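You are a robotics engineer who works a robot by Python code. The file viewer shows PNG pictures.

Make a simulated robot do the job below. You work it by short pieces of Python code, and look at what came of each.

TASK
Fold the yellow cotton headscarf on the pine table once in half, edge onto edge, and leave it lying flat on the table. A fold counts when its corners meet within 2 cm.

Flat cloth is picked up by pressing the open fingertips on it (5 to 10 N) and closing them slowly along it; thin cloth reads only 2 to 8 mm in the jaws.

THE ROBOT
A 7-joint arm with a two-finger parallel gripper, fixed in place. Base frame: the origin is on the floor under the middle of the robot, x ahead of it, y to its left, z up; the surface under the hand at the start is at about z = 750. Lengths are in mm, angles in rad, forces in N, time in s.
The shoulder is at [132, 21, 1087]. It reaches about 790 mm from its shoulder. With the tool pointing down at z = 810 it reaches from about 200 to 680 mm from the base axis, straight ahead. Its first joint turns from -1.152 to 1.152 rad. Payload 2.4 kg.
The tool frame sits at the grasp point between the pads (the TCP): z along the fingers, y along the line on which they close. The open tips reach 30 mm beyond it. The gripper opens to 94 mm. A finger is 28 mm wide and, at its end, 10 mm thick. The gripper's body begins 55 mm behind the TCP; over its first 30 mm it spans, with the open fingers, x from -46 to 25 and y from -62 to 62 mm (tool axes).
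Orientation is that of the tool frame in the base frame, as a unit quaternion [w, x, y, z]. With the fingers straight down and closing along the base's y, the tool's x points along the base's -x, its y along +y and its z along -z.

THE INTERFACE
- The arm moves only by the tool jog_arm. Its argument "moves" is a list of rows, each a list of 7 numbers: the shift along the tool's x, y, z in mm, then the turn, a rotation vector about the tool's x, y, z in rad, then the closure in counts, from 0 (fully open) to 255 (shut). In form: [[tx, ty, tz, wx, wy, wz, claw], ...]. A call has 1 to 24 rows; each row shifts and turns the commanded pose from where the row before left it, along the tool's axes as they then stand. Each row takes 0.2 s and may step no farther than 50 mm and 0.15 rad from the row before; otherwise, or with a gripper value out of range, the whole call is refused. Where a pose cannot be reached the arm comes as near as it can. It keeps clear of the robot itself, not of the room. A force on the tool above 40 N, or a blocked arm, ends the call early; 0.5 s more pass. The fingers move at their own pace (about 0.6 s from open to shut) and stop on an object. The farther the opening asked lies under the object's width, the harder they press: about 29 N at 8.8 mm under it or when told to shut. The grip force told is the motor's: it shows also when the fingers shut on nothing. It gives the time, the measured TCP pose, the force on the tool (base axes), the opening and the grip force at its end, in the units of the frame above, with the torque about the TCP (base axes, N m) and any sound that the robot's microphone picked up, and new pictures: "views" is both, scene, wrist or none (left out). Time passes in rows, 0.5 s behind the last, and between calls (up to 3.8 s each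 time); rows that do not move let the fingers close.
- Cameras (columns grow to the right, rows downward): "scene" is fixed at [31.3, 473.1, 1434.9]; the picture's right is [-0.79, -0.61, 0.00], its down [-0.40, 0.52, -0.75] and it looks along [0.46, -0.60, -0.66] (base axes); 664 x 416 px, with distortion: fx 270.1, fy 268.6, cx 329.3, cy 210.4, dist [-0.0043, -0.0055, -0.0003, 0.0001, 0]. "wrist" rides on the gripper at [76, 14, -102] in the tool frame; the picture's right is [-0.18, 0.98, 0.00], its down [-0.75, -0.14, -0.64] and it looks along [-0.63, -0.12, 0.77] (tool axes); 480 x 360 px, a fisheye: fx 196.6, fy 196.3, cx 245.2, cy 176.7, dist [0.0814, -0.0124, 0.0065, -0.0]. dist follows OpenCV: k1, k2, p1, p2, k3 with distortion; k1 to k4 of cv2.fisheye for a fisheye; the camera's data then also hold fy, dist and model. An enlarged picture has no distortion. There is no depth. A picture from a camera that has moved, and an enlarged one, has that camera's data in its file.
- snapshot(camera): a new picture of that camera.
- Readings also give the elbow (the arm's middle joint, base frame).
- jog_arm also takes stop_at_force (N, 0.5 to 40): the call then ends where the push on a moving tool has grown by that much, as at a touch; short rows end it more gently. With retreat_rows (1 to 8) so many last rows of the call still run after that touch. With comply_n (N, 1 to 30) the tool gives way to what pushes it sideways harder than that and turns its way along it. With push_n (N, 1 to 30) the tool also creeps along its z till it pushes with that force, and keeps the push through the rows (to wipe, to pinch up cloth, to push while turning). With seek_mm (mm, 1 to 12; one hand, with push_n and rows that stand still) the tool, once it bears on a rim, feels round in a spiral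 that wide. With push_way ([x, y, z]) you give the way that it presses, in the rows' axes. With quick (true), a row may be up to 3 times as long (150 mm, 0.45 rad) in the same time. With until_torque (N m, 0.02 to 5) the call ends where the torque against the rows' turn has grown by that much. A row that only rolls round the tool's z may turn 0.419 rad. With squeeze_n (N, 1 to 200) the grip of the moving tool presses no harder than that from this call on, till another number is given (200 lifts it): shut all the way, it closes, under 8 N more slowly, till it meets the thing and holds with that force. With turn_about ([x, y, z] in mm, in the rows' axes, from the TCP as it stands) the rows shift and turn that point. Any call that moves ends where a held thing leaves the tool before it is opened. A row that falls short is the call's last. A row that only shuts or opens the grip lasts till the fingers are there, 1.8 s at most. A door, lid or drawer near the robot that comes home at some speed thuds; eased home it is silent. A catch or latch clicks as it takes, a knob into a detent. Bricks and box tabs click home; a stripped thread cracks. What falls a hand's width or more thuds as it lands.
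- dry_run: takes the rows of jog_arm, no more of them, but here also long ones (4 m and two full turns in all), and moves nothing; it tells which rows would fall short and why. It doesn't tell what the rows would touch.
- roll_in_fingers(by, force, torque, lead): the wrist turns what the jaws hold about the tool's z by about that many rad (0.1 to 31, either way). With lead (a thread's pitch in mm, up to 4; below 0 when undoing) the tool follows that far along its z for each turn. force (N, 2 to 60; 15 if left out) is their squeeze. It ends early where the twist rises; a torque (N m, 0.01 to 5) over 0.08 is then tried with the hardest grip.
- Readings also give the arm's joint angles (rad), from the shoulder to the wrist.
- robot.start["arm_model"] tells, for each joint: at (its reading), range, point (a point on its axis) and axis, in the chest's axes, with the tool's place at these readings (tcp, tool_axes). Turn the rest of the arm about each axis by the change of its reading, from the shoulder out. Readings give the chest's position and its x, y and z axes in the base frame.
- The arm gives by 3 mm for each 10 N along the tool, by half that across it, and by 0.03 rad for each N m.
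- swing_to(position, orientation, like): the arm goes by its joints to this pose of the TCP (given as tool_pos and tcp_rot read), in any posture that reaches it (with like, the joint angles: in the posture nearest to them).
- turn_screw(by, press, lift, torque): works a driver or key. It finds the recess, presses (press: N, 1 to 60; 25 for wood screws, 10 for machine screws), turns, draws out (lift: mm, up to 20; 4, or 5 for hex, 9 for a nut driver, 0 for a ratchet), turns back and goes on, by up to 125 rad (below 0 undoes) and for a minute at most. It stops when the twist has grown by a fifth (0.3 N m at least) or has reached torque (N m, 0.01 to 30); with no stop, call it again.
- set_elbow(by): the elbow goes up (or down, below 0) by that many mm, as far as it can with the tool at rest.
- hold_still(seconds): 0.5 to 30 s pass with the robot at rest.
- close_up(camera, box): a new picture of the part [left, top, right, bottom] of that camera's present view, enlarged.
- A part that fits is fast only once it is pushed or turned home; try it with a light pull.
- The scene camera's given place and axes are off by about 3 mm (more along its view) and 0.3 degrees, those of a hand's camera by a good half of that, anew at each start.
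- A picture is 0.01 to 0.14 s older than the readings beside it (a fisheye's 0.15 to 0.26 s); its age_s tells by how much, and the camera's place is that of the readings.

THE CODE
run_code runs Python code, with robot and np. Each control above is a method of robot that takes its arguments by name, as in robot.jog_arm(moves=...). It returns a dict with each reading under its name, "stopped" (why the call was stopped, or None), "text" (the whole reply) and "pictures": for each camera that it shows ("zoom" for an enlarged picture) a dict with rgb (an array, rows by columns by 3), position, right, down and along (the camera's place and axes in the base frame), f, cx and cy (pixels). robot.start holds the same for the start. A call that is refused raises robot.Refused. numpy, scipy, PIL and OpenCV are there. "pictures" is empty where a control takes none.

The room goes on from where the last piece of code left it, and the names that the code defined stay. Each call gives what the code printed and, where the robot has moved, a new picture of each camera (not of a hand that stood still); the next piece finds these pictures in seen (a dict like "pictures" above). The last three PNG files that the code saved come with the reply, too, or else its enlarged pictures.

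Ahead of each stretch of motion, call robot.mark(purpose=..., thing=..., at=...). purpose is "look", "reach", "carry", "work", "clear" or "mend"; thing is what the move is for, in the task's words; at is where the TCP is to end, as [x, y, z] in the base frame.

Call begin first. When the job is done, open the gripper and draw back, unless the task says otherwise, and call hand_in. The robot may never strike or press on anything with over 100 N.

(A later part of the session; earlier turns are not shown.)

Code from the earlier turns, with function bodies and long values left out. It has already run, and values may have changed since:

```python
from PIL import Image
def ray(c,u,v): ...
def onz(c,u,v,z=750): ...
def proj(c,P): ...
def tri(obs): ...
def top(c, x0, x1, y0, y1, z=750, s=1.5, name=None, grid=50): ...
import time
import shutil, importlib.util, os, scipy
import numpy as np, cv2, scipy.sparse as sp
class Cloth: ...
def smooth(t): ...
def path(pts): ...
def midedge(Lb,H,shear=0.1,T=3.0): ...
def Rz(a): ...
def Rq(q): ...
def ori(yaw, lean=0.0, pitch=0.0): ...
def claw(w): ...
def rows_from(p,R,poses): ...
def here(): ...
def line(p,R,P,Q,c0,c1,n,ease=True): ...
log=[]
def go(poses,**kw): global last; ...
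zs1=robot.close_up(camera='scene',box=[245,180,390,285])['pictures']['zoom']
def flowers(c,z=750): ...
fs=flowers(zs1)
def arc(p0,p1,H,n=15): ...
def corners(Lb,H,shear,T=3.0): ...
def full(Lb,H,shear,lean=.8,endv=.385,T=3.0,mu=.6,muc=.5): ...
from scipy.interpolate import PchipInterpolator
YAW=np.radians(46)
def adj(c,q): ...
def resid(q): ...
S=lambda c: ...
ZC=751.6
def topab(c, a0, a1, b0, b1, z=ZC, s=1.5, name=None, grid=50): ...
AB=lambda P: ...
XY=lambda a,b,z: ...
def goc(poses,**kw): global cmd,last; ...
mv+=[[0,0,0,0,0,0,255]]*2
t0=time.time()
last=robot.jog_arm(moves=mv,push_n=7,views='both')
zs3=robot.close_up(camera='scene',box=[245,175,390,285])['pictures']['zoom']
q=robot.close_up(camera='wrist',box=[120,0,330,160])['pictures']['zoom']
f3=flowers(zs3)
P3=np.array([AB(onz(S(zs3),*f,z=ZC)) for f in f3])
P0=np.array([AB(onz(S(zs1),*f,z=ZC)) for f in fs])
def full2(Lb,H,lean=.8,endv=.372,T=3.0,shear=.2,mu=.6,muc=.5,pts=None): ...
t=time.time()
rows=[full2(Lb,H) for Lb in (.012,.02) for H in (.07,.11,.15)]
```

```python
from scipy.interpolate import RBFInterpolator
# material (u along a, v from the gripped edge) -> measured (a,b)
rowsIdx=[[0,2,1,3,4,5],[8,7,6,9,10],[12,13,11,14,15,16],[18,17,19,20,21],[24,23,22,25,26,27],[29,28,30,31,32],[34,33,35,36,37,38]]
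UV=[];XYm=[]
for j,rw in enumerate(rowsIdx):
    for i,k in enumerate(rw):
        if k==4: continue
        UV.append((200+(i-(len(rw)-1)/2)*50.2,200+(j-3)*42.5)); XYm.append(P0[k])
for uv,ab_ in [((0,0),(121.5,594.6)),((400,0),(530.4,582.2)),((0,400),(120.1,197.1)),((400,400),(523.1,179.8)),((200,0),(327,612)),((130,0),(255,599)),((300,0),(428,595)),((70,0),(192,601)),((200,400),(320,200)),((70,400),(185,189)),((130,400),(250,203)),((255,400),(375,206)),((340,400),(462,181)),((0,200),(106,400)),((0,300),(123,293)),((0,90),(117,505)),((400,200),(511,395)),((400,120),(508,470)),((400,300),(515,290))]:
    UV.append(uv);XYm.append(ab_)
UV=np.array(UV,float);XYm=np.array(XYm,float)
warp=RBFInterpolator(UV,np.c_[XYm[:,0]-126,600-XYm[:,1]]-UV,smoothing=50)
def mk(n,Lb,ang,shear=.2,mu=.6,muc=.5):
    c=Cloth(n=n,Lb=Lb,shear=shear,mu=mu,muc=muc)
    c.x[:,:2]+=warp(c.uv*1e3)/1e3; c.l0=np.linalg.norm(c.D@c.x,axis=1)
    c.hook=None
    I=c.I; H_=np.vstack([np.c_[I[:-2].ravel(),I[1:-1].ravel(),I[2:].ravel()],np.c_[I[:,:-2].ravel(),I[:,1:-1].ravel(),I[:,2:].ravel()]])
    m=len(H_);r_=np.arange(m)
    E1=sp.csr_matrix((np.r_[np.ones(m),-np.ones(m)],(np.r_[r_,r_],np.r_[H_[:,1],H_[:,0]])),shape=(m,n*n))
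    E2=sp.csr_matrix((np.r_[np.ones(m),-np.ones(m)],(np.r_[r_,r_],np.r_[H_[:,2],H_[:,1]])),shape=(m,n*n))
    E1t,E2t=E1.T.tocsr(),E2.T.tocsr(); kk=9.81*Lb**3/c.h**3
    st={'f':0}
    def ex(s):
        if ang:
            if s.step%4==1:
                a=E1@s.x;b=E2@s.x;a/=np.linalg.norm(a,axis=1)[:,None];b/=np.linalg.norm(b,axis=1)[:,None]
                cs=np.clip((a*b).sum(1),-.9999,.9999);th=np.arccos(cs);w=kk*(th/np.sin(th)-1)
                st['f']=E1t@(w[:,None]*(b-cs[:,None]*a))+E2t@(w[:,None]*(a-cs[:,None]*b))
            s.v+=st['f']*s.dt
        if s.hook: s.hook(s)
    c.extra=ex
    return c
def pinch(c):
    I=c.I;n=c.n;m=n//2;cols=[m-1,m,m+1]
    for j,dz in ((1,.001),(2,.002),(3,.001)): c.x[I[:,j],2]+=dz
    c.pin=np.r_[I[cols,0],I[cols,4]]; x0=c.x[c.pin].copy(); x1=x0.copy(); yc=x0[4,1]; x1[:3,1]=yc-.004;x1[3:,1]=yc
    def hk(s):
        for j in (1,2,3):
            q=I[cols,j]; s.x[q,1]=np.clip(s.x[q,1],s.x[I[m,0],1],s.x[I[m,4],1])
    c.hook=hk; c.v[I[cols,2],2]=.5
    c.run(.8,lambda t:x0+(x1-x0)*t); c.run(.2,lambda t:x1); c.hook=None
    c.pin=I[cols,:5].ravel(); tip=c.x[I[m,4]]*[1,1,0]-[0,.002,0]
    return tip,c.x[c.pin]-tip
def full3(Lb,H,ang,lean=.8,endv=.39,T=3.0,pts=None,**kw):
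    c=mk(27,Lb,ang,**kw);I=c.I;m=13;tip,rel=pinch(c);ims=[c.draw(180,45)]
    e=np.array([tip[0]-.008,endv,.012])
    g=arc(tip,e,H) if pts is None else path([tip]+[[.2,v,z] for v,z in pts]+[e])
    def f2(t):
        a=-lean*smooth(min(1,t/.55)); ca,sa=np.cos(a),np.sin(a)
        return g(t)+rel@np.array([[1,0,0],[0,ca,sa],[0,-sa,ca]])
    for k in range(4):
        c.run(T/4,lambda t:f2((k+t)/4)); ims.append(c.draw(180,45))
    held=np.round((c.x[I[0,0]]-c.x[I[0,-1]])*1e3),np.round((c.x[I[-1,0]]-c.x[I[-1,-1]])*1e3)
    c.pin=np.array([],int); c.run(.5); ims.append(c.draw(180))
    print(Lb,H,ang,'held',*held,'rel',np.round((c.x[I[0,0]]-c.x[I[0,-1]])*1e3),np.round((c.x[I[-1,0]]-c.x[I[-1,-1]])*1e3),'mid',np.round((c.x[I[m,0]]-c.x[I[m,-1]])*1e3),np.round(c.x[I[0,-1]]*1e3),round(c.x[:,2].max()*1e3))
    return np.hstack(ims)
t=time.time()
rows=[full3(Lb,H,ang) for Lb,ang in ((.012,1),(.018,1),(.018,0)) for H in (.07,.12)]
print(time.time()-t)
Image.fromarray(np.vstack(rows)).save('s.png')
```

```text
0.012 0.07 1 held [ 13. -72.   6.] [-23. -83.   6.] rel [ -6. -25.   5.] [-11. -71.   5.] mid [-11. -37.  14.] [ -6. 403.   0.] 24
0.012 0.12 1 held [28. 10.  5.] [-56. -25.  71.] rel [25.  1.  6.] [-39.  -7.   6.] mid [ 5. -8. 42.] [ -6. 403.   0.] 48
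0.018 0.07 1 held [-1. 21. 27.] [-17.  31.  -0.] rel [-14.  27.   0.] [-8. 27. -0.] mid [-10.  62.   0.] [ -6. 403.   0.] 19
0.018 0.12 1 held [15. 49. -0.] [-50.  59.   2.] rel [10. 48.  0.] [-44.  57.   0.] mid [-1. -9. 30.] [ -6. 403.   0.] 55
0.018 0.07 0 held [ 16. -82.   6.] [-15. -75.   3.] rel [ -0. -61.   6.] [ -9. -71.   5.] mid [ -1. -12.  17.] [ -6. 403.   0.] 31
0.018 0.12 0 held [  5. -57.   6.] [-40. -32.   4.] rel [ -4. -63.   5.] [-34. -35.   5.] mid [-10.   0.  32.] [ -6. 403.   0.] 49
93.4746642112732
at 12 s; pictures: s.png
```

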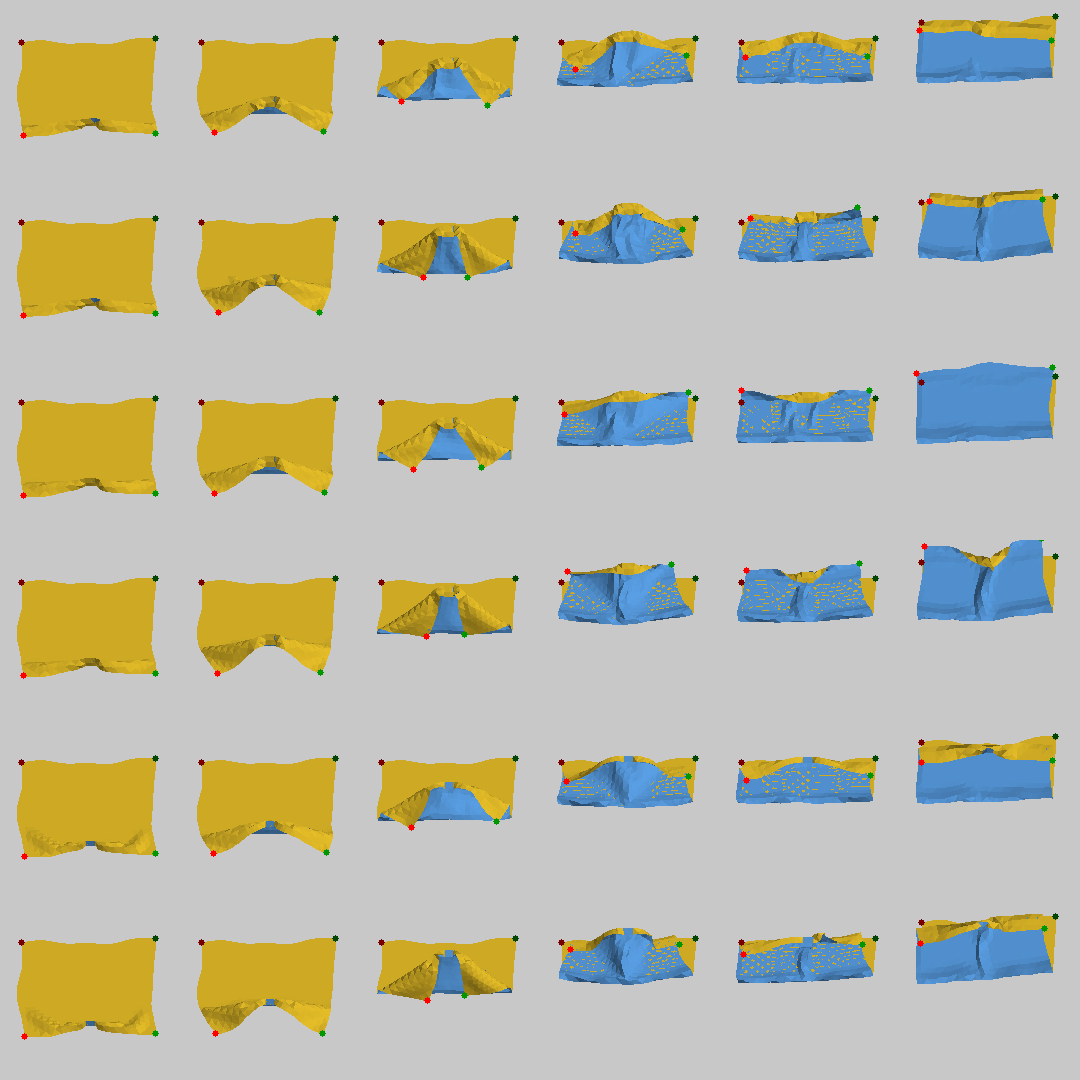

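```python
def tippose(a,b,h,lean,yaw=YAW,c=255):
    Q=ori(yaw,lean); return (XY(a,b,ZC+h)-30*Q[:,2],Q,c)
LEAN=np.radians(40)
pts=np.array([(559,0),(553,18),(537,39),(507,56),(465,65),(420,65),(375,58),(335,46),(300,34),(265,22),(232,15)],float)
sd=np.r_[0,np.cumsum(np.linalg.norm(np.diff(pts,axis=0),axis=1))]; fpath=PchipInterpolator(sd,pts)
def carry_pose(s):
    b,h=fpath(s); t=min(1,s/270); return tippose(324.6+(316-324.6)*(559-b)/(559-232),b,h,LEAN*(t*t*(3-2*t)))
ss=np.cumsum([6,12,17,21,23,24,24,24,24,24,24,22,19,15,10]); print(ss[-1],sd[-1],fpath(ss[-1]))
poses=[carry_pose(s) for s in ss]
cmd=[here()[0],ori(YAW)]
print(robot.dry_run(moves=rows_from(*cmd,poses+[carry_pose(sd[-1])]))['text'])
robot.mark(purpose='work',thing='yellow cotton headscarf',at=carry_pose(sd[-1])[0].tolist())
r=goc(poses,views='both')
zs4=robot.close_up(camera='scene',box=[245,175,390,285])['pictures']['zoom']
```

```text
289 362.8464377843118 [302.9  35. ]
every row is in reach
stopped: None
time: 15.5
tool_pos: [423.7, 24.5, 804.5]
tcp_rot: [0.131, -0.368, 0.866, -0.314]
ft_force: [0.5, 0.0, -0.2]
wrist_torque: [0.0, 0.01, 0.03]
grip_width: 2.2
grip_force: 4.3
joint angles: [0.792, -1.511, 1.119, 1.96, -1.574, 0.693, 1.466]
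elbow: [299.3, 86.0, 1224.1]
joints allow a turn about the tool's z of: [1.745, -4.887]
chest position: [0.1, 0.2, 1120.3]
chest axes: [[1.0, 0.0, 0.0], [0.0, 1.0, 0.0], [0.0, 0.0, 1.0]]
cmd [425.1  23.9 809.6] ab [316.9 282.3]
at 15 s; pictures: scene, wrist, 036_zoom.png
```

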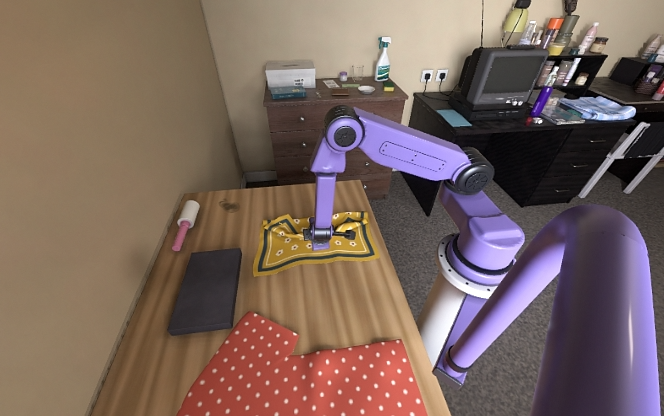

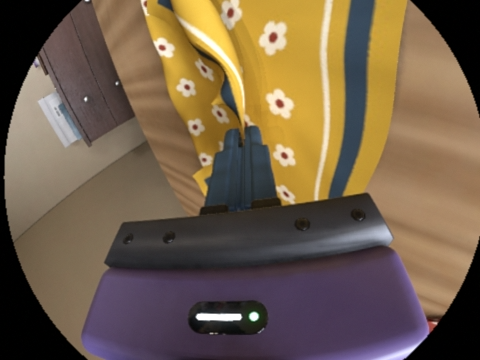

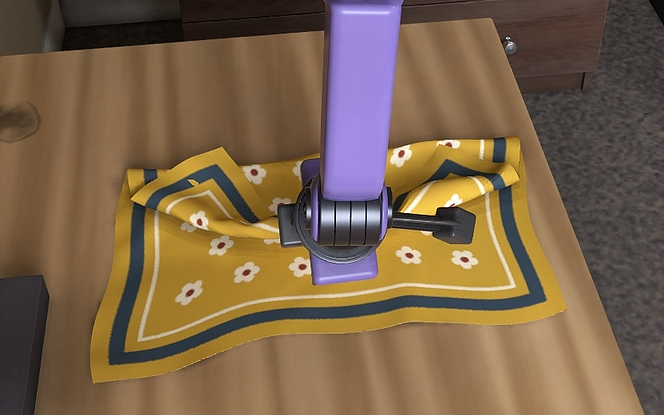

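```python
topab(S(zs4),70,570,150,550,s=1.8,name='a.png')
q1=robot.close_up(camera='scene',box=[252,205,322,255])['pictures']['zoom']
Image.fromarray(q1['rgb']).save('b.png')
q2=robot.close_up(camera='scene',box=[315,202,385,252])['pictures']['zoom']
q3=robot.close_up(camera='wrist',box=[130,0,330,210])['pictures']['zoom']
Image.fromarray(np.vstack([q1['rgb'],q2['rgb']])).save('b.png')
Image.fromarray(q3['rgb']).save('c.png')
```

```text
at 15 s; pictures: a.png, b.png, c.png
```

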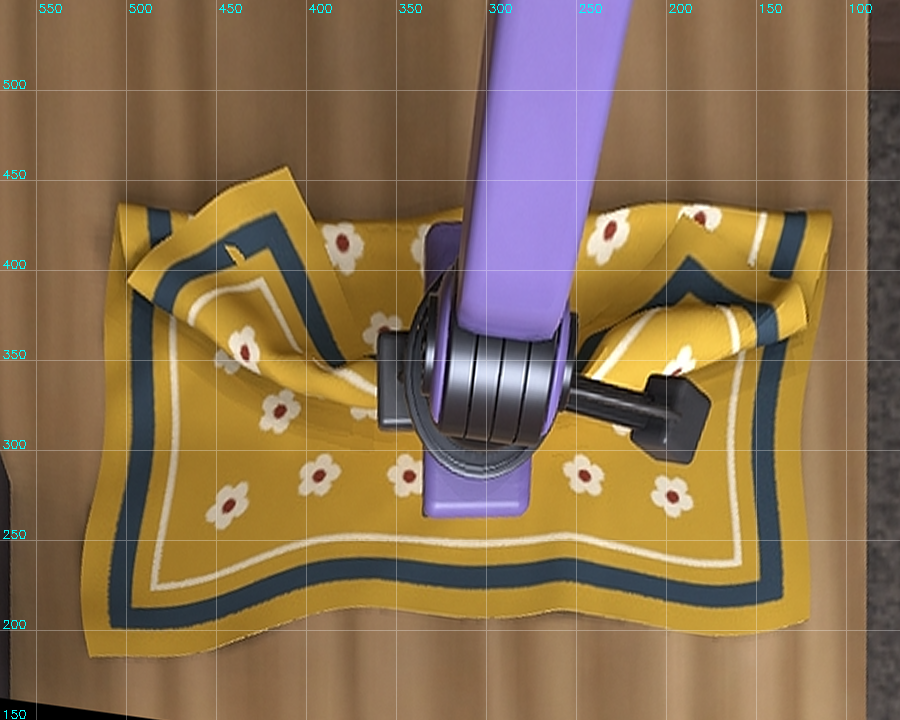

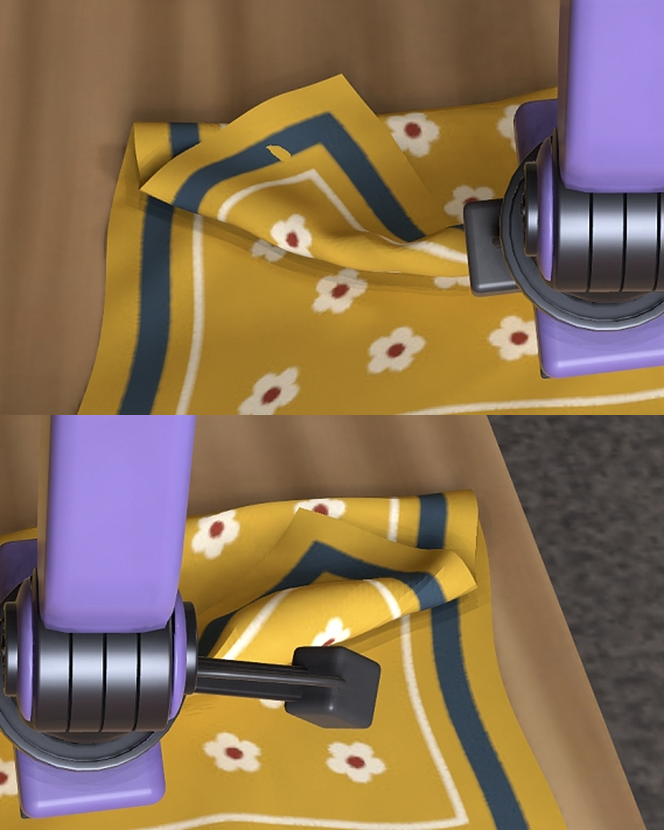

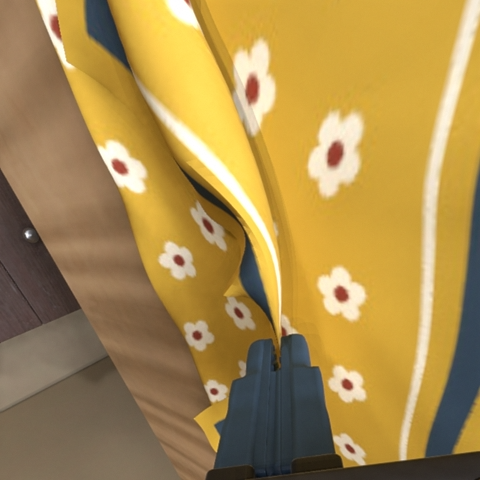

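```python
for o in ([(S(q2),301,94),(q3,68,62)],[(S(q1),342,74),(q3,196,417)],[(S(q2),317,125),(q3,88,35)]):
    P,e=tri(o); print(AB(P),P[2]-ZC,e)
import copy
def toAB(x): return np.array([x[0]*1e3+126,607-x[1]*1e3,x[2]*1e3])
def fromAB(a,b,h): return np.array([(a-126)/1e3,(607-b)/1e3,h/1e3])
def drive(c,keys,T):
    # keys rows: a,b,h,lean  (evenly spaced in time)
    keys=np.array(keys,float); f=PchipInterpolator(np.linspace(0,1,len(keys)),keys); K=f(np.linspace(0,1,2001))
    def fn(t):
        a=t*2000;i=min(int(a),1999);k=K[i]+(K[i+1]-K[i])*(a-i)
        ca,sa=np.cos(-k[3]),np.sin(-k[3])
        return fromAB(*k[:3])+c.rel@np.array([[1,0,0],[0,ca,sa],[0,-sa,ca]])
    c.run(T,fn); c.key=keys[-1]
def replay(Lb,ang,**kw):
    c=mk(27,Lb,ang,**kw); tip,c.rel=pinch(c); t0=toAB(tip)
    keys=[[*t0,0]]
    for s in ss:
        b,h=fpath(s); t=min(1,s/270); keys.append([324.6+(316-324.6)*(559-b)/(559-232),b,max(0,h-4),LEAN*(t*t*(3-2*t))])
    drive(c,keys,3.0); drive(c,[keys[-1]]*2,.3)
    I=c.I; print(Lb,ang,kw,'D',toAB(c.x[I[0,0]]),'C',toAB(c.x[I[-1,0]]),'A',toAB(c.x[I[0,-1]]),'fold',toAB(c.x[np.argmin(c.x[:,1])]))
    return c
t=time.time()
sims=[replay(.012,0),replay(.018,0),replay(.012,1),replay(.018,1),replay(.012,1,shear=.02),replay(.018,0,shear=.02)]
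print(time.time()-t)
ims=[c.draw(330,45)[::-1,::-1] for c in sims]
Image.fromarray(np.vstack([np.hstack(ims[:3]),np.hstack(ims[3:])])).save('s.png')
```

```text
[193.5 414.9] 13.91636294345642 [0.2802501743706244, 0.28025017437056315]
[408.9 431.3] 21.309884042551175 [1.106689884291561, 1.1066898842916673]
[188.9 399.5] 8.24471797543606 [0.3540356277807648, 0.35403562778083647]
0.012 0 {} D [150.6 370.6  11.6] C [488.7 368.7  12.1] A [120.2 204.5   0. ] fold [106.8 421.5   6.7]
0.018 0 {} D [140.8 367.5   5.9] C [511.9 334.4   3.3] A [120.1 204.3   0. ] fold [106.7 422.    4.4]
0.012 1 {} D [139.7 357.5   6. ] C [457.9 409.3   8.9] A [120.2 204.5   0. ] fold [106.7 422.    5.4]
0.018 1 {} D [127.  331.9   5.9] C [519.6 262.3  32.4] A [120.2 204.3   0. ] fold [106.5 422.1   4.2]
0.012 1 {'shear': 0.02} D [207. 424.  11.] C [417.2 422.9  14.6] A [120.1 204.3   0. ] fold [155.8 429.8   9.3]
0.018 0 {'shear': 0.02} D [190.6 420.1  10.3] C [442.1 418.1  11.2] A [120.1 204.1   0. ] fold [109.9 433.9   8.7]
86.91766738891602
at 15 s; pictures: s.png
```

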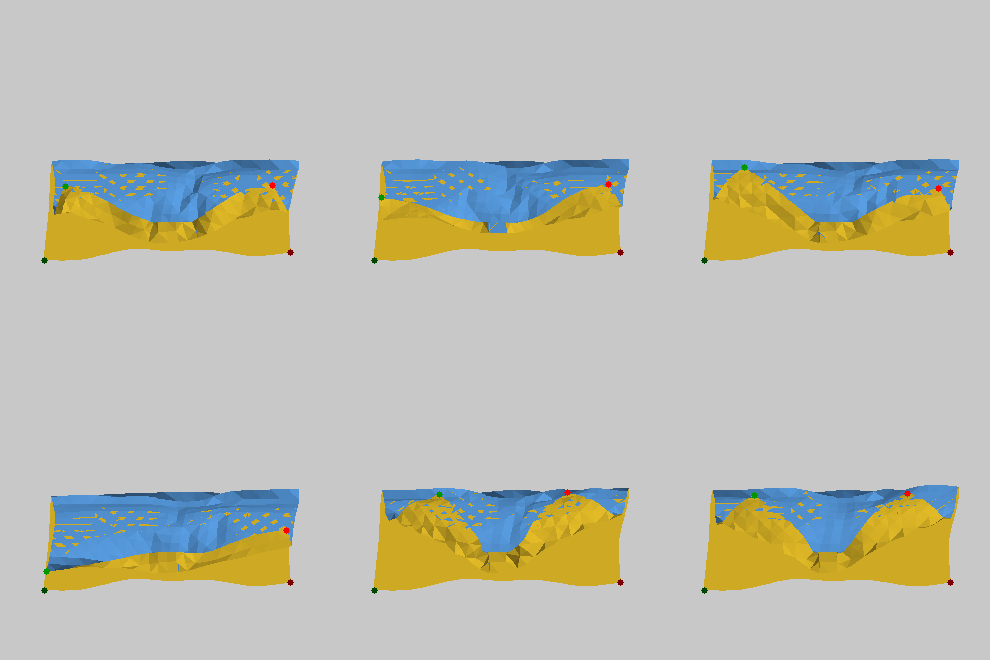

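```python
def clone(c):
    d=copy.copy(c); d.x=c.x.copy(); d.v=c.v.copy(); d.pin=c.pin.copy(); return d
def view(c,sz=220,el=50): return c.draw(sz,el)[::-1,::-1][int(sz*.25):]
def rep(c,tag=''):
    I=c.I; print(tag,'D-A',toAB(c.x[I[0,0]])-toAB(c.x[I[0,-1]]),'C-B',toAB(c.x[I[-1,0]])-toAB(c.x[I[-1,-1]]),'mid',toAB(c.x[I[13,0]]),'A',toAB(c.x[I[0,-1]])[:2],'hmax',round(c.x[:,2].max()*1e3))
def cont(c0,segs,tag=''):
    c=clone(c0); ims=[]
    for keys,T in segs:
        drive(c,[c.key]+keys,T); ims.append(view(c))
    while len(ims)<3: ims.append(ims[-1]*0+200)
    rep(c,tag+' held'); c.pin=np.array([],int); c.run(.5); rep(c,tag+' rel'); ims.append(view(c,220,90))
    return np.hstack(ims),c
L_=LEAN
opts={
 'low':[([[317,280,18,L_],[316,260,12,L_]],.7),([[316,245,10,L_],[316,230,10,L_]],.7)],
 'up':[([[317,290,70,L_],[316,285,105,L_]],1.),([[316,262,80,L_],[316,245,50,L_]],1.),([[316,235,28,L_],[316,230,10,L_]],1.)],
 'over':[([[317,265,15,L_],[316,230,10,L_]],.8),([[316,200,10,L_],[316,180,10,L_]],.7),([[316,205,10,L_],[316,230,10,L_]],.7)],
}
t=time.time(); rows=[];ends={}
for nm,sg in opts.items():
    for i in (4,5):
        im,c=cont(sims[i],sg,nm+str(i)); rows.append(im); ends[nm,i]=c
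print(time.time()-t)
Image.fromarray(np.vstack(rows)).save('s.png')
```

```text
low4 held D-A [ 79.2 151.6   5.9] C-B [-98.6 175.7   6.8] mid [319.8 231.5  11.3] A [120.1 204.3] hmax 38
low4 rel D-A [ 62.5 144.    5.9] C-B [-87.3 168.6   6.2] mid [322.9 239.7   5.9] A [120.1 204.3] hmax 27
low5 held D-A [ 26.3 108.8   5.9] C-B [-83.7 174.   13.8] mid [319.8 231.5  11.3] A [120.1 204. ] hmax 38
low5 rel D-A [ 9.3 85.8  6.2] C-B [-83.1 168.8  13. ] mid [319.7 239.9   5.9] A [120.1 204. ] hmax 27
up4 held D-A [29.3 49.4  5.9] C-B [-42.   72.9   5.9] mid [319.8 231.5  11.3] A [120.1 204.2] hmax 38
up4 rel D-A [28.6 50.1  6. ] C-B [-26.5  30.8   5.8] mid [313.7 228.5   6. ] A [120.1 204.2] hmax 32
up5 held D-A [27.7 53.3  6. ] C-B [-78.  160.4  10.4] mid [319.8 231.5  11.3] A [120.1 203.5] hmax 38
up5 rel D-A [27.7 53.6  6. ] C-B [-77.3 162.8  10.7] mid [320.  227.9   5.9] A [120.1 203.5] hmax 34
over4 held D-A [50.8 91.6  5.9] C-B [-51.4  99.5   5.9] mid [319.8 231.5  11.3] A [120.4 204.2] hmax 38
over4 rel D-A [44.7 82.6  6. ] C-B [-45.4  93.2   5.9] mid [318.6 199.9   5.5] A [120.4 204.2] hmax 20
over5 held D-A [ 6.2 33.   6.2] C-B [-77.6 129.6  10.1] mid [319.8 231.5  11.3] A [120.1 203.5] hmax 38
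over5 rel D-A [ 1.2 34.4  6. ] C-B [-77.3 133.5  10.5] mid [326.9 227.4  11.8] A [120.1 203.5] hmax 37
64.29887223243713
at 15 s; pictures: s.png
```

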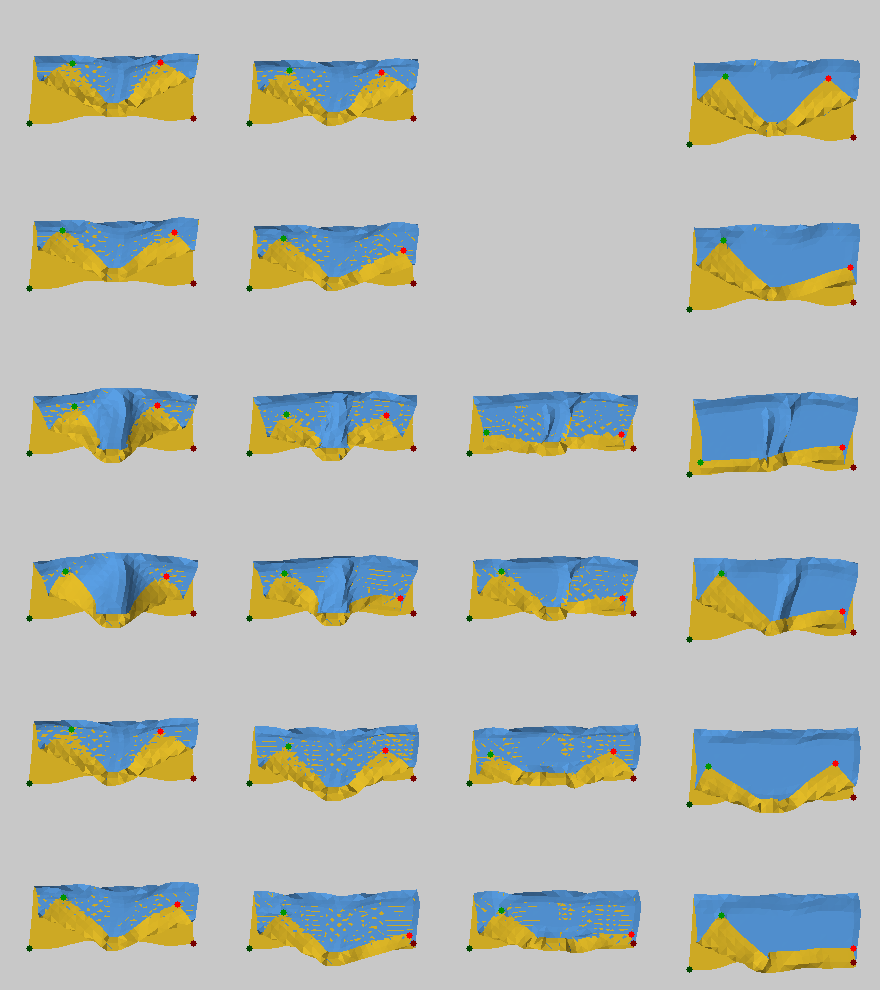

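```python
w1=robot.close_up(camera='wrist',box=[130,0,260,130])['pictures']['zoom']
w2=robot.close_up(camera='wrist',box=[170,100,260,210])['pictures']['zoom']
s1=robot.close_up(camera='scene',box=[330,205,375,240])['pictures']['zoom']
print(s1['f'])
Image.fromarray(np.hstack([w1['rgb'],w2['rgb']])).save('a.png')
Image.fromarray(s1['rgb']).save('b.png')
for o in ([(S(q2),215,113),(q3,120,166)],[(S(q2),321,95),(q3,55,22)],[(S(q1),413,131),(q3,214,390)]):
    P,e=tri(o); print(AB(P),P[2]-ZC,e)
```

```text
3183.0
[232.8 412.1] 9.835915988752163 [0.37784472526012325, 0.37784472526011104]
[183.5 412.5] 13.978738612397251 [0.9333045994089377, 0.9333045994089811]
[379.1 405.1] 8.2897165286264 [0.02986833254363722, 0.02986833254364197]
at 15 s; pictures: a.png, b.png
```

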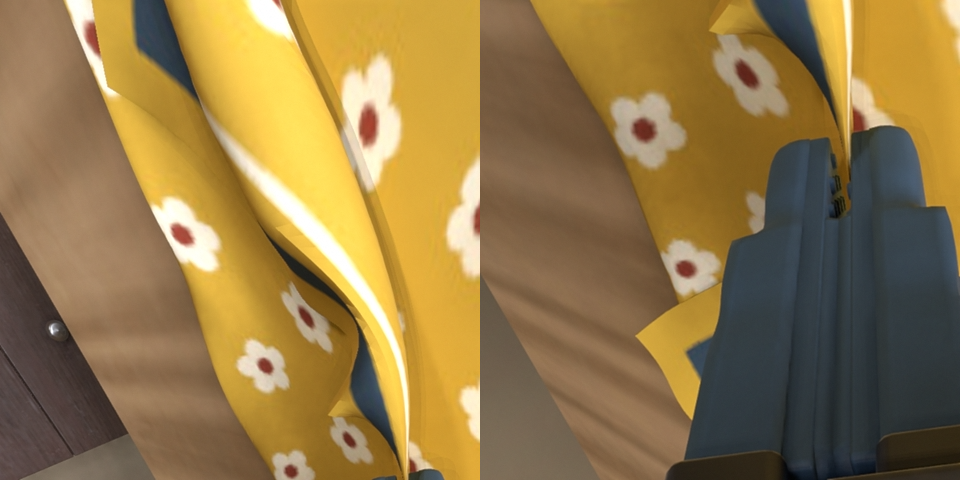

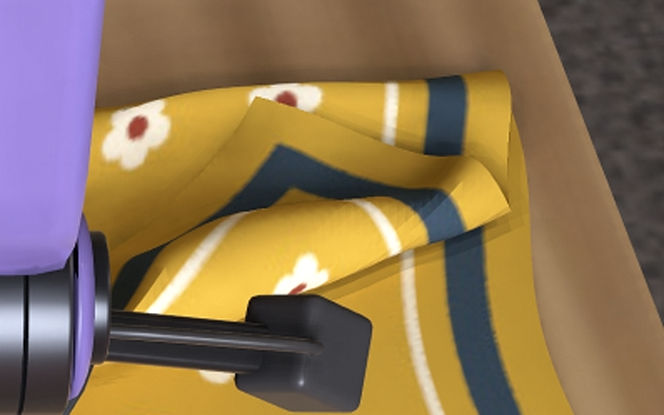

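```python
import pickle, subprocess, sys
pickle.dump(dict(UV=UV,XYm=XYm,keys=[[324.6+(316-324.6)*(559-fpath(s)[0])/(559-232),fpath(s)[0],max(0,fpath(s)[1]-4),LEAN*(lambda t:t*t*(3-2*t))(min(1,s/270))] for s in ss]),open('dat.pkl','wb'))
src2=r'''
import os
os.environ['OMP_NUM_THREADS']='1';os.environ['OPENBLAS_NUM_THREADS']='1'
import numpy as np, pickle, copy, scipy.sparse as sp, cv2
from scipy.spatial import cKDTree
from scipy.interpolate import RBFInterpolator, PchipInterpolator, RegularGridInterpolator
from mycloth import Cloth
DAT=pickle.load(open('dat.pkl','rb'))
warp=RBFInterpolator(DAT['UV'],np.c_[DAT['XYm'][:,0]-126,600-DAT['XYm'][:,1]]-DAT['UV'],smoothing=50)
def toAB(x): x=np.asarray(x); return np.stack([x[...,0]*1e3+126,607-x[...,1]*1e3,x[...,2]*1e3],-1)
def fromAB(a,b,h): return np.array([(a-126)/1e3,(607-b)/1e3,h/1e3])
def dot(a,b): return np.einsum('ij,ij->i',a,b)
class C2(Cloth):
    def __init__(s,n=27,Lb=.015,ang=1,shear=.02,mu=.6,muc=.5):
        super().__init__(n=n,Lb=Lb,shear=shear,mu=mu,muc=muc,dt=5e-4,th=.0025)
        s.par=dict(n=n,Lb=Lb,ang=ang,shear=shear,mu=mu,muc=muc); s.ang=ang
        s.x[:,:2]+=warp(s.uv*1e3)/1e3; s.l0=np.linalg.norm(s.D@s.x,axis=1)
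        I=s.I; H=np.vstack([np.c_[I[:-2].ravel(),I[1:-1].ravel(),I[2:].ravel()],np.c_[I[:,:-2].ravel(),I[:,1:-1].ravel(),I[:,2:].ravel()]])
        m=len(H);r=np.arange(m)
        s.E1=sp.csr_matrix((np.r_[np.ones(m),-np.ones(m)],(np.r_[r,r],np.r_[H[:,1],H[:,0]])),shape=(m,n*n))
        s.E2=sp.csr_matrix((np.r_[np.ones(m),-np.ones(m)],(np.r_[r,r],np.r_[H[:,2],H[:,1]])),shape=(m,n*n))
        s.E1t=s.E1.T.tocsr();s.E2t=s.E2.T.tocsr();s.kk=9.81*Lb**3/s.h**3;s.fb=0;s.hook=None
        s.ck=np.zeros(0,int);s.cj=np.zeros((0,3))
    def cand(s):
        x=s.x;T=s.T;c=x[T].mean(1)
        M=cKDTree(x).sparse_distance_matrix(cKDTree(c),s.h*0.85+s.th,output_type='ndarray')
        i,t=M['i'],M['j'];du=s.uv[i]-s.tuv[t]
        ok=dot(du,du)>(s.h*1.3)**2;i,t=i[ok],t[ok]
        s.cp=None
        if len(i)==0: return
        N=np.cross(x[T[:,1]]-x[T[:,0]],x[T[:,2]]-x[T[:,0]])
        a=x[T[t,0]];e1=x[T[t,1]]-a;e2=x[T[t,2]]-a;p=x[i]-a;nn=N[t]
        d11,d12,d22,p1,p2=dot(e1,e1),dot(e1,e2),dot(e2,e2),dot(p,e1),dot(p,e2);n2=d11*d22-d12**2+1e-18
        w1=(d22*p1-d12*p2)/n2;w2=(d11*p2-d12*p1)/n2
        nn=nn/np.sqrt(n2)[:,None];d=dot(p,nn);W=np.c_[1-w1-w2,w1,w2]
        ok=(W.min(1)>-0.1)&(np.abs(d)<s.th+0.003)
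        i,t,W,nn,d=i[ok],t[ok],W[ok],nn[ok],d[ok]
        if len(i)==0: return
        nn=nn*np.where(d>=0,1.,-1.)[:,None];m=len(i)
        J=sp.csr_matrix((np.c_[np.ones(m),-W].ravel(),np.c_[i,T[t]].ravel(),np.arange(m+1)*4),shape=(m,len(x)))
        key=i*len(T)+t;cj=np.zeros((m,3))
        if len(s.ck):
            o=np.argsort(s.ck);k=np.clip(np.searchsorted(s.ck[o],key),0,len(o)-1);h=s.ck[o][k]==key;cj[h]=s.cj[o[k[h]]]
        s.ck=key;s.cj=cj;s.cp=(J,J.T.tocsr(),nn)
    def adv(s,pinx=None):
        dt=s.dt;x=s.x;v=s.v
        if s.step%12==0: s.cand()
        if s.ang and s.step%4==0:
            a=s.E1@x;b=s.E2@x;a/=np.sqrt(dot(a,a))[:,None];b/=np.sqrt(dot(b,b))[:,None]
            cs=np.clip(dot(a,b),-.9999,.9999);th=np.arccos(cs);w=(s.ang*s.kk*(th/np.sin(th)-1))[:,None];cs=cs[:,None]
            s.fb=s.E1t@(w*(b-cs*a))+s.E2t@(w*(a-cs*b))
        s.step+=1
        d=s.D@(x+.3*dt*v);l=np.sqrt(dot(d,d))+1e-12
        a=s.fb-(s.Dt@(d*(s.K*(1-s.l0/l))[:,None]))-s.B@(x+0.004*v)-s.drag*v
        a[:,2]-=9.81;v+=a*dt
        if s.cp is not None:
            J,Jt,nn=s.cp
            g=dot(J@x,nn)-s.th;rv=J@v;vn=dot(rv,nn)
            jn=np.where(g<0,np.maximum(0,-g*0.02/dt-0.1*vn),0)
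            vt=rv-vn[:,None]*nn;cj=s.cj-.02*vt;cj-=dot(cj,nn)[:,None]*nn
            lim=s.muc*jn;cj*=np.minimum(1,lim/(np.sqrt(dot(cj,cj))+1e-12))[:,None];s.cj=cj
            jt=cj-.08*vt;jt*=np.minimum(1,lim/(np.sqrt(dot(jt,jt))+1e-12))[:,None]
            v+=Jt@(jn[:,None]*nn+jt)
        if s.hook: s.hook(s)
        jn=np.maximum(0,-(x[:,2]/dt+v[:,2]));v[:,2]+=jn
        sv=np.hypot(v[:,0],v[:,1])+1e-12;v[:,:2]*=np.maximum(0,1-s.mu*jn/sv)[:,None]
        if pinx is not None: v[s.pin]=(pinx-x[s.pin])/dt
        x+=v*dt
    def at(s,uv):
        g=np.arange(s.n)*s.h*1e3;return toAB(RegularGridInterpolator((g,g),s.x.reshape(s.n,s.n,3),bounds_error=False,fill_value=None)(uv))
def pinch(c):
    I=c.I;n=c.n;m=n//2;cols=[m-1,m,m+1]
    for j,dz in ((1,.001),(2,.002),(3,.001)): c.x[I[:,j],2]+=dz
    c.pin=np.r_[I[cols,0],I[cols,4]]; x0=c.x[c.pin].copy(); x1=x0.copy(); yc=x0[4,1]; x1[:3,1]=yc-.004;x1[3:,1]=yc
    def hk(s):
        for j in (1,2,3):
            q=I[cols,j]; s.x[q,1]=np.clip(s.x[q,1],s.x[I[m,0],1],s.x[I[m,4],1])
    c.hook=hk; c.v[I[cols,2],2]=.5
    c.run(.8,lambda t:x0+(x1-x0)*t); c.run(.2,lambda t:x1); c.hook=None
    c.pin=I[cols,:5].ravel(); tip=c.x[I[m,4]]*[1,1,0]-[0,.002,0]
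    c.rel=c.x[c.pin]-tip; c.key=np.r_[toAB(tip),0,0]
def drive(c,keys,T):
    keys=np.array([c.key]+[list(k)+[0]*(5-len(k)) for k in keys],float); K=PchipInterpolator(np.linspace(0,1,len(keys)),keys)(np.linspace(0,1,2001))
    def fn(t):
        a=t*2000;i=min(int(a),1999);k=K[i]+(K[i+1]-K[i])*(a-i)
        ca,sa=np.cos(-k[3]),np.sin(-k[3]);cy,sy=np.cos(k[4]),np.sin(k[4])
        return fromAB(*k[:3])+c.rel@np.array([[1,0,0],[0,ca,sa],[0,-sa,ca]])@np.array([[cy,sy,0],[-sy,cy,0],[0,0,1]])
    c.run(T,fn); c.key=keys[-1]
def clone(c):
    d=copy.copy(c); d.x=c.x.copy(); d.v=c.v.copy(); d.pin=c.pin.copy(); d.cj=c.cj.copy(); return d
def replay(par):
    c=C2(**par);pinch(c);drive(c,DAT['keys'],3.0);drive(c,[c.key],.3);return c
def cont(job):
    c,segs=job;c=clone(c);xs=[]
    for keys,T in segs:
        if keys is None: c.pin=np.array([],int);c.run(T)
        else: drive(c,keys,T)
        xs.append(c.x.copy())
    return c,xs
if __name__=='__main__':
    import sys,multiprocessing as mp,sim2
    fn,jobs=pickle.load(open(sys.argv[1],'rb'))
    with mp.Pool(2) as p: out=p.map(getattr(sim2,fn),jobs,1)
    pickle.dump(out,open(sys.argv[1]+'.tmp','wb'));os.rename(sys.argv[1]+'.tmp',sys.argv[1]+'.out')
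'''
open('sim2.py','w').write(src2)
sys.path.insert(0,os.getcwd()); import sim2
def start(name,fn,jobs):
    if os.path.exists(name+'.out'): os.remove(name+'.out')
    pickle.dump((fn,jobs),open(name,'wb')); return subprocess.Popen([sys.executable,'sim2.py',name],stderr=open('err.txt','w'))
def wait(name,T=100):
    t=time.time()
    while not os.path.exists(name+'.out') and time.time()-t<T: time.sleep(1)
    if os.path.exists(name+'.out'): return pickle.load(open(name+'.out','rb'))
    print('not yet',open('err.txt').read()[-500:])
pars=[dict(Lb=Lb,ang=ang,shear=sh,muc=muc) for Lb,ang in ((.011,1),(.015,1),(.019,1),(.018,0),(.024,0)) for sh in (.02,.06,.2) for muc in (.4,.8)]
pr=start('j1','replay',pars); out=wait('j1',100)
```

```text
not yet
at 15 s; pictures: none, as the robot has not moved
```

```python
out=wait('j1',110)
FE=np.array([(0,0),(400,0),(15,15),(124.7,157.5),(74.5,157.5),(275.3,157.5)])
RE=np.array([(193.5,414.9,13.9),(408.9,431.3,21.3),(188.9,399.5,8.2),(232.8,412.1,9.8),(183.5,412.5,14),(379.1,405.1,8.3)])
if out:
    for i,c in enumerate(out):
        f=c.at(FE); print(i,{k:v for k,v in c.par.items() if k not in('n','mu')},f[0],f[1],f[3:,1],f[3:,2],round(np.sqrt(((f-RE)**2).sum(1).mean()),1))
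```

```text
0 {'Lb': 0.011, 'ang': 1, 'shear': 0.02, 'muc': 0.4} [203.4 432.   15.6] [423.3 434.6  15.2] [406.  418.5 402.5] [8.3 3.3 4.5] 14.5
1 {'Lb': 0.011, 'ang': 1, 'shear': 0.02, 'muc': 0.8} [225.8 435.4  12.6] [403.3 433.7  16.6] [411.8 422.3 406.2] [8.3 9.3 5.1] 22.3
2 {'Lb': 0.011, 'ang': 1, 'shear': 0.06, 'muc': 0.4} [166.7 403.1   6.7] [480.1 389.5   4.8] [400.7 407.9 395.5] [8.  7.6 2.7] 38.6
3 {'Lb': 0.011, 'ang': 1, 'shear': 0.06, 'muc': 0.8} [200.2 430.5  16.9] [433.9 429.8  14.5] [405.8 417.8 399.9] [8.6 4.1 4.1] 15.7
4 {'Lb': 0.011, 'ang': 1, 'shear': 0.2, 'muc': 0.4} [149.9 373.6   5. ] [481.4 381.8   4.9] [398.9 404.2 393.8] [12.5 10.   3.3] 50.3
5 {'Lb': 0.011, 'ang': 1, 'shear': 0.2, 'muc': 0.8} [155.7 381.4   4.8] [448.8 412.3   9.7] [401.9 408.7 397. ] [10.2  9.4  2.5] 34.7
6 {'Lb': 0.015, 'ang': 1, 'shear': 0.02, 'muc': 0.4} [209.1 426.   18. ] [409.4 430.5  14.6] [404.5 418.3 398.8] [10.2  3.6  4. ] 13.5
7 {'Lb': 0.015, 'ang': 1, 'shear': 0.02, 'muc': 0.8} [224.2 437.2  16.8] [401.4 440.3  17.7] [407.9 420.5 404.9] [10.   9.3  8.2] 22.3
8 {'Lb': 0.015, 'ang': 1, 'shear': 0.06, 'muc': 0.4} [180.6 416.   17.9] [434.1 431.6   8.6] [398.3 406.8 394.9] [10.6  9.8  3.1] 15.3
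9 {'Lb': 0.015, 'ang': 1, 'shear': 0.06, 'muc': 0.8} [220.3 441.6   9.1] [415.3 439.7   0. ] [404.1 415.1 398.7] [10.7 10.4  3.6] 24.4
10 {'Lb': 0.015, 'ang': 1, 'shear': 0.2, 'muc': 0.4} [140.1 359.7   4.8] [499.2 353.6   4.8] [397.5 402.7 392. ] [12.2 12.4  5.4] 65.9
11 {'Lb': 0.015, 'ang': 1, 'shear': 0.2, 'muc': 0.8} [157.6 385.9   5. ] [434.1 430.1   4.7] [399.8 406.5 395.8] [12.9 12.4  2.7] 29.8
12 {'Lb': 0.019, 'ang': 1, 'shear': 0.02, 'muc': 0.4} [230.5 439.2   3.3] [401.4 436.9   3. ] [401.3 413.7 396.7] [12.3 13.6  3.4] 28.0
13 {'Lb': 0.019, 'ang': 1, 'shear': 0.02, 'muc': 0.8} [228.4 440.6   1.1] [396.9 447.7   0. ] [405.1 420.3 401.7] [14.  12.8  9.9] 29.2
14 {'Lb': 0.019, 'ang': 1, 'shear': 0.06, 'muc': 0.4} [141.4 366.1   4.8] [499.9 361.3   4.6] [397.  403.4 392.8] [14.1 14.8  8.7] 62.5
15 {'Lb': 0.019, 'ang': 1, 'shear': 0.06, 'muc': 0.8} [229.9 442.8   0. ] [405.6 445.2   0. ] [402.  412.6 396.7] [13.9 14.2  2.9] 29.8
16 {'Lb': 0.019, 'ang': 1, 'shear': 0.2, 'muc': 0.4} [127.4 333.9   4.8] [512.2 241.6  16.8] [397.  402.4 391. ] [16.  15.1  9.9] 105.9
17 {'Lb': 0.019, 'ang': 1, 'shear': 0.2, 'muc': 0.8} [137.3 359.    4.8] [511.6 328.    2.5] [398.5 404.8 393. ] [15.4 15.3  9.3] 74.9
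18 {'Lb': 0.018, 'ang': 0, 'shear': 0.02, 'muc': 0.4} [191.9 421.2   3.6] [438.1 422.5   4.8] [403.9 418.  401.4] [10.9  3.8  7.7] 16.3
19 {'Lb': 0.018, 'ang': 0, 'shear': 0.02, 'muc': 0.8} [221.3 433.6  23.5] [411.2 435.7  20.1] [408.  419.6 405.2] [9.  4.6 9.2] 20.7
20 {'Lb': 0.018, 'ang': 0, 'shear': 0.06, 'muc': 0.4} [156.7 386.6   4.9] [479.2 388.8   4.8] [399.8 407.6 393.8] [11.8 10.7  3.7] 43.7
21 {'Lb': 0.018, 'ang': 0, 'shear': 0.06, 'muc': 0.8} [196.2 423.1  12.3] [405.5 439.6   0. ] [405.1 417.8 396.6] [10.8  4.2  2.4] 12.7
22 {'Lb': 0.018, 'ang': 0, 'shear': 0.2, 'muc': 0.4} [141.  368.6   4.8] [512.1 334.1   3. ] [400.3 406.6 394.7] [13.8 11.7  3.4] 70.5
23 {'Lb': 0.018, 'ang': 0, 'shear': 0.2, 'muc': 0.8} [143.  372.6   4.7] [512.2 337.4   3.4] [405.  412.4 396.7] [13.1 10.1  2.5] 68.3
24 {'Lb': 0.024, 'ang': 0, 'shear': 0.02, 'muc': 0.4} [204.8 437.7  14.3] [504.2 358.5   4.7] [404.  418.3 399.3] [13.1  4.5  7.3] 51.9
25 {'Lb': 0.024, 'ang': 0, 'shear': 0.02, 'muc': 0.8} [235.3 448.6   0. ] [401.3 445.9   3.4] [413.3 431.2 404.5] [16.5 12.   9.7] 34.1
26 {'Lb': 0.024, 'ang': 0, 'shear': 0.06, 'muc': 0.4} [160.2 395.8   4.8] [511.9 332.9   3.1] [404.3 416.2 394.6] [14.8  7.3  4. ] 62.8
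27 {'Lb': 0.024, 'ang': 0, 'shear': 0.06, 'muc': 0.8} [228.8 448.    0. ] [454.4 420.8  17.3] [404.6 418.  397.4] [13.9  4.6  3.8] 34.9
28 {'Lb': 0.024, 'ang': 0, 'shear': 0.2, 'muc': 0.4} [128.6 337.1   4.9] [514.1 247.1  20.4] [398.  402.3 395. ] [16.2 15.7  4. ] 103.6
29 {'Lb': 0.024, 'ang': 0, 'shear': 0.2, 'muc': 0.8} [130.8 337.3   7.2] [511.4 242.1  11.1] [398.8 403.9 395.1] [16.7 16.2  3.9] 104.6
at 15 s; pictures: none, as the robot has not moved
```

```python
ens=[out[i] for i in (3,6,8,21)]
Lr=LEAN; REL=(None,.5)
fin=[[316,270,10,Lr],[316,230,10,Lr]]
opts={
 'low':[([[317,280,18,Lr],[316,260,12,Lr]],.6),([[316,245,10,Lr],[316,230,10,Lr]],.5),([[316,230,10,Lr]],.1),REL],
 'back60':[([[317,305,10,Lr]],.4),([[317,335,10,Lr],[317,365,10,Lr]],.8),([[316,320,10,Lr]]+fin,1.3),REL],
 'over+back':[([[317,250,12,Lr],[316,190,10,Lr]],1.),([[317,240,10,Lr],[317,290,10,Lr]],1.),(fin[1:],.7),REL],
 'high':[([[317,330,100,Lr],[317,350,150,Lr]],1.),([[317,310,110,Lr],[317,280,60,Lr]],1.),([[316,255,20,Lr],[316,230,10,Lr]],.7),REL],
 'side':[([[340,285,14,Lr],[375,270,10,Lr]],.8),([[316,255,10,Lr],[258,250,10,Lr]],1.2),(fin[1:],.7),REL],
 'upfast':[([[317,320,80,Lr],[317,335,120,Lr]],.8),([[317,280,80,Lr],[316,232,12,Lr]],.35),([[316,230,10,Lr]],.4),REL],
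}
def launch(name,opts,ens):
    jobs=[(c,sg) for sg in opts.values() for c in ens]; start(name,'cont',jobs)
def show(res,opts,ens,name='s.png',sz=150):
    rows=[];k=0
    for nm in opts:
        ims=[]
        for e in ens:
            c,xs=res[k];k+=1; f=c.at([(0,0),(0,400),(400,0),(400,400),(200,0)])
            print(nm,'D-A',(f[0]-f[1])[:2],'C-B',(f[2]-f[3])[:2],'mid',f[4],'A',f[1,:2],'hmax',round(c.x[:,2].max()*1e3))
            col=[]
            for j,x in enumerate(xs):
                d=copy.copy(c);d.x=x;col.append(d.draw(sz,60 if j<len(xs)-1 else 90)[::-1,::-1][int(sz*.35):])
            ims.append(np.hstack(col))
        rows.append(np.vstack([np.hstack(ims[i:i+2]) for i in range(0,len(ims),2)])); rows[-1][-2:]=0
    w=max(r_.shape[1] for r_ in rows)
    Image.fromarray(np.vstack([np.pad(r_,((0,0),(0,w-r_.shape[1]),(0,0))) for r_ in rows])).save(name)
launch('j2',opts,ens); res=wait('j2',110)
if res: show(res,opts,ens)
```

```text
Traceback (most recent call last):
  File "code29", line 29, in <module>
    launch('j2',opts,ens); res=wait('j2',110)
    ~~~~~~^^^^^^^^^^^^^^^
  File "code29", line 14, in launch
    jobs=[(c,sg) for sg in opts.values() for c in ens]; start(name,'cont',jobs)
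                                                        ~~~~~^^^^^^^^^^^^^^^^^^
  File "code27", line 113, in start
    pickle.dump((fn,jobs),open(name,'wb')); return subprocess.Popen([sys.executable,'sim2.py',name],stderr=open('err.txt','w'))
    ~~~~~~~~~~~^^^^^^^^^^^^^^^^^^^^^^^^^^^
_pickle.PicklingError: Can't pickle <class 'sim2.C2'>: it's not the same object as sim2.C2
at 15 s; pictures: none, as the robot has not moved
```

```python
def fix(c):
    import sim2 as s2
    c.__class__=s2.C2; return c
def launch(name,opts,ens):
    if os.getcwd() not in sys.path: sys.path.insert(0,os.getcwd())
    jobs=[(fix(c),sg) for sg in opts.values() for c in ens]; start(name,'cont',jobs)
launch('j2',opts,ens); res=wait('j2',110)
if res: show(res,opts,ens)
```

```text
low D-A [ 67.7 153.8] C-B [-76.9 171.1] mid [321.8 246.5   7.6] A [120.1 204.1] hmax 26
low D-A [ 60.1 145.9] C-B [-112.3  185.7] mid [327.4 240.6   4.3] A [120.1 204.3] hmax 27
low D-A [ 31. 121.] C-B [-52.8 154. ] mid [322.6 244.2   4.3] A [120.1 204.1] hmax 29
low D-A [10.4 85.9] C-B [-102.7  178.2] mid [319.8 238.6   4.7] A [120.1 203.9] hmax 30
back60 D-A [101. 194.] C-B [-95.5 200.1] mid [317.5 245.4   4.5] A [118.9 188.7] hmax 40
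back60 D-A [ 58.6 143.6] C-B [-23.5 100.6] mid [327.9 238.4   4.6] A [120.1 204.2] hmax 29
back60 D-A [18.2 92.6] C-B [-40.6 136.2] mid [321.9 241.4  11.2] A [119.5 204.1] hmax 26
back60 D-A [ 14.5 111.7] C-B [-91.1 178.5] mid [322.5 246.1  16.9] A [120.3 192.1] hmax 36
over+back D-A [ 30.9 102.5] C-B [-21.7 106.6] mid [324.7 222.2   4. ] A [123.1 203.8] hmax 23
over+back D-A [12.1 90.6] C-B [-65.1 146.7] mid [330.6 237.2   3.9] A [120.2 204.2] hmax 26
over+back D-A [ 9.4 96.3] C-B [-17.4  74.2] mid [317.4 231.9   7.4] A [120.3 204. ] hmax 23
over+back D-A [ 2.7 51.4] C-B [-19.9 100.2] mid [325.8 244.3  11.1] A [122.7 204.7] hmax 49
high D-A [ 91.3 132.4] C-B [-104.7  128.5] mid [320.  245.6  17.2] A [120.4 204.1] hmax 47
high D-A [70.5 66. ] C-B [-122.   144.7] mid [307.4 247.2  40.5] A [120.1 204.3] hmax 42
high D-A [73.4 19.6] C-B [-72.3  72.4] mid [311.7 254.6  19.6] A [120.1 204.1] hmax 44
high D-A [84.1 86.8] C-B [-86.5  71. ] mid [307.7 250.2  41.3] A [120.1 204. ] hmax 43
side D-A [ 45.6 132.9] C-B [-64.3 127.1] mid [319.5 233.9   4. ] A [120.1 204.1] hmax 28
side D-A [ 28.2 121.5] C-B [-62.8 136.9] mid [327.5 223.1   4.8] A [120.1 204.1] hmax 31
side D-A [13.1 90.9] C-B [-27.9 111. ] mid [317.2 237.8   4.8] A [120.1 204.1] hmax 24
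side D-A [ 5.2 81.2] C-B [-74.1 157.9] mid [314.2 235.4  13.2] A [120.  203.7] hmax 27
upfast D-A [ 50.5 143. ] C-B [-68.6 141. ] mid [311.3 245.4  27.9] A [120.1 204.1] hmax 42
upfast D-A [40.1 57.3] C-B [-57.4 146.8] mid [320.1 223.8  41.9] A [120.1 204.3] hmax 50
upfast D-A [16.7 92. ] C-B [-21.2 100.3] mid [320.7 236.5   8.9] A [120.1 204.1] hmax 23
upfast D-A [37.1 81.6] C-B [-22.2 108.6] mid [321.1 233.8   7.7] A [120.1 204. ] hmax 53
at 15 s; pictures: s.png
```

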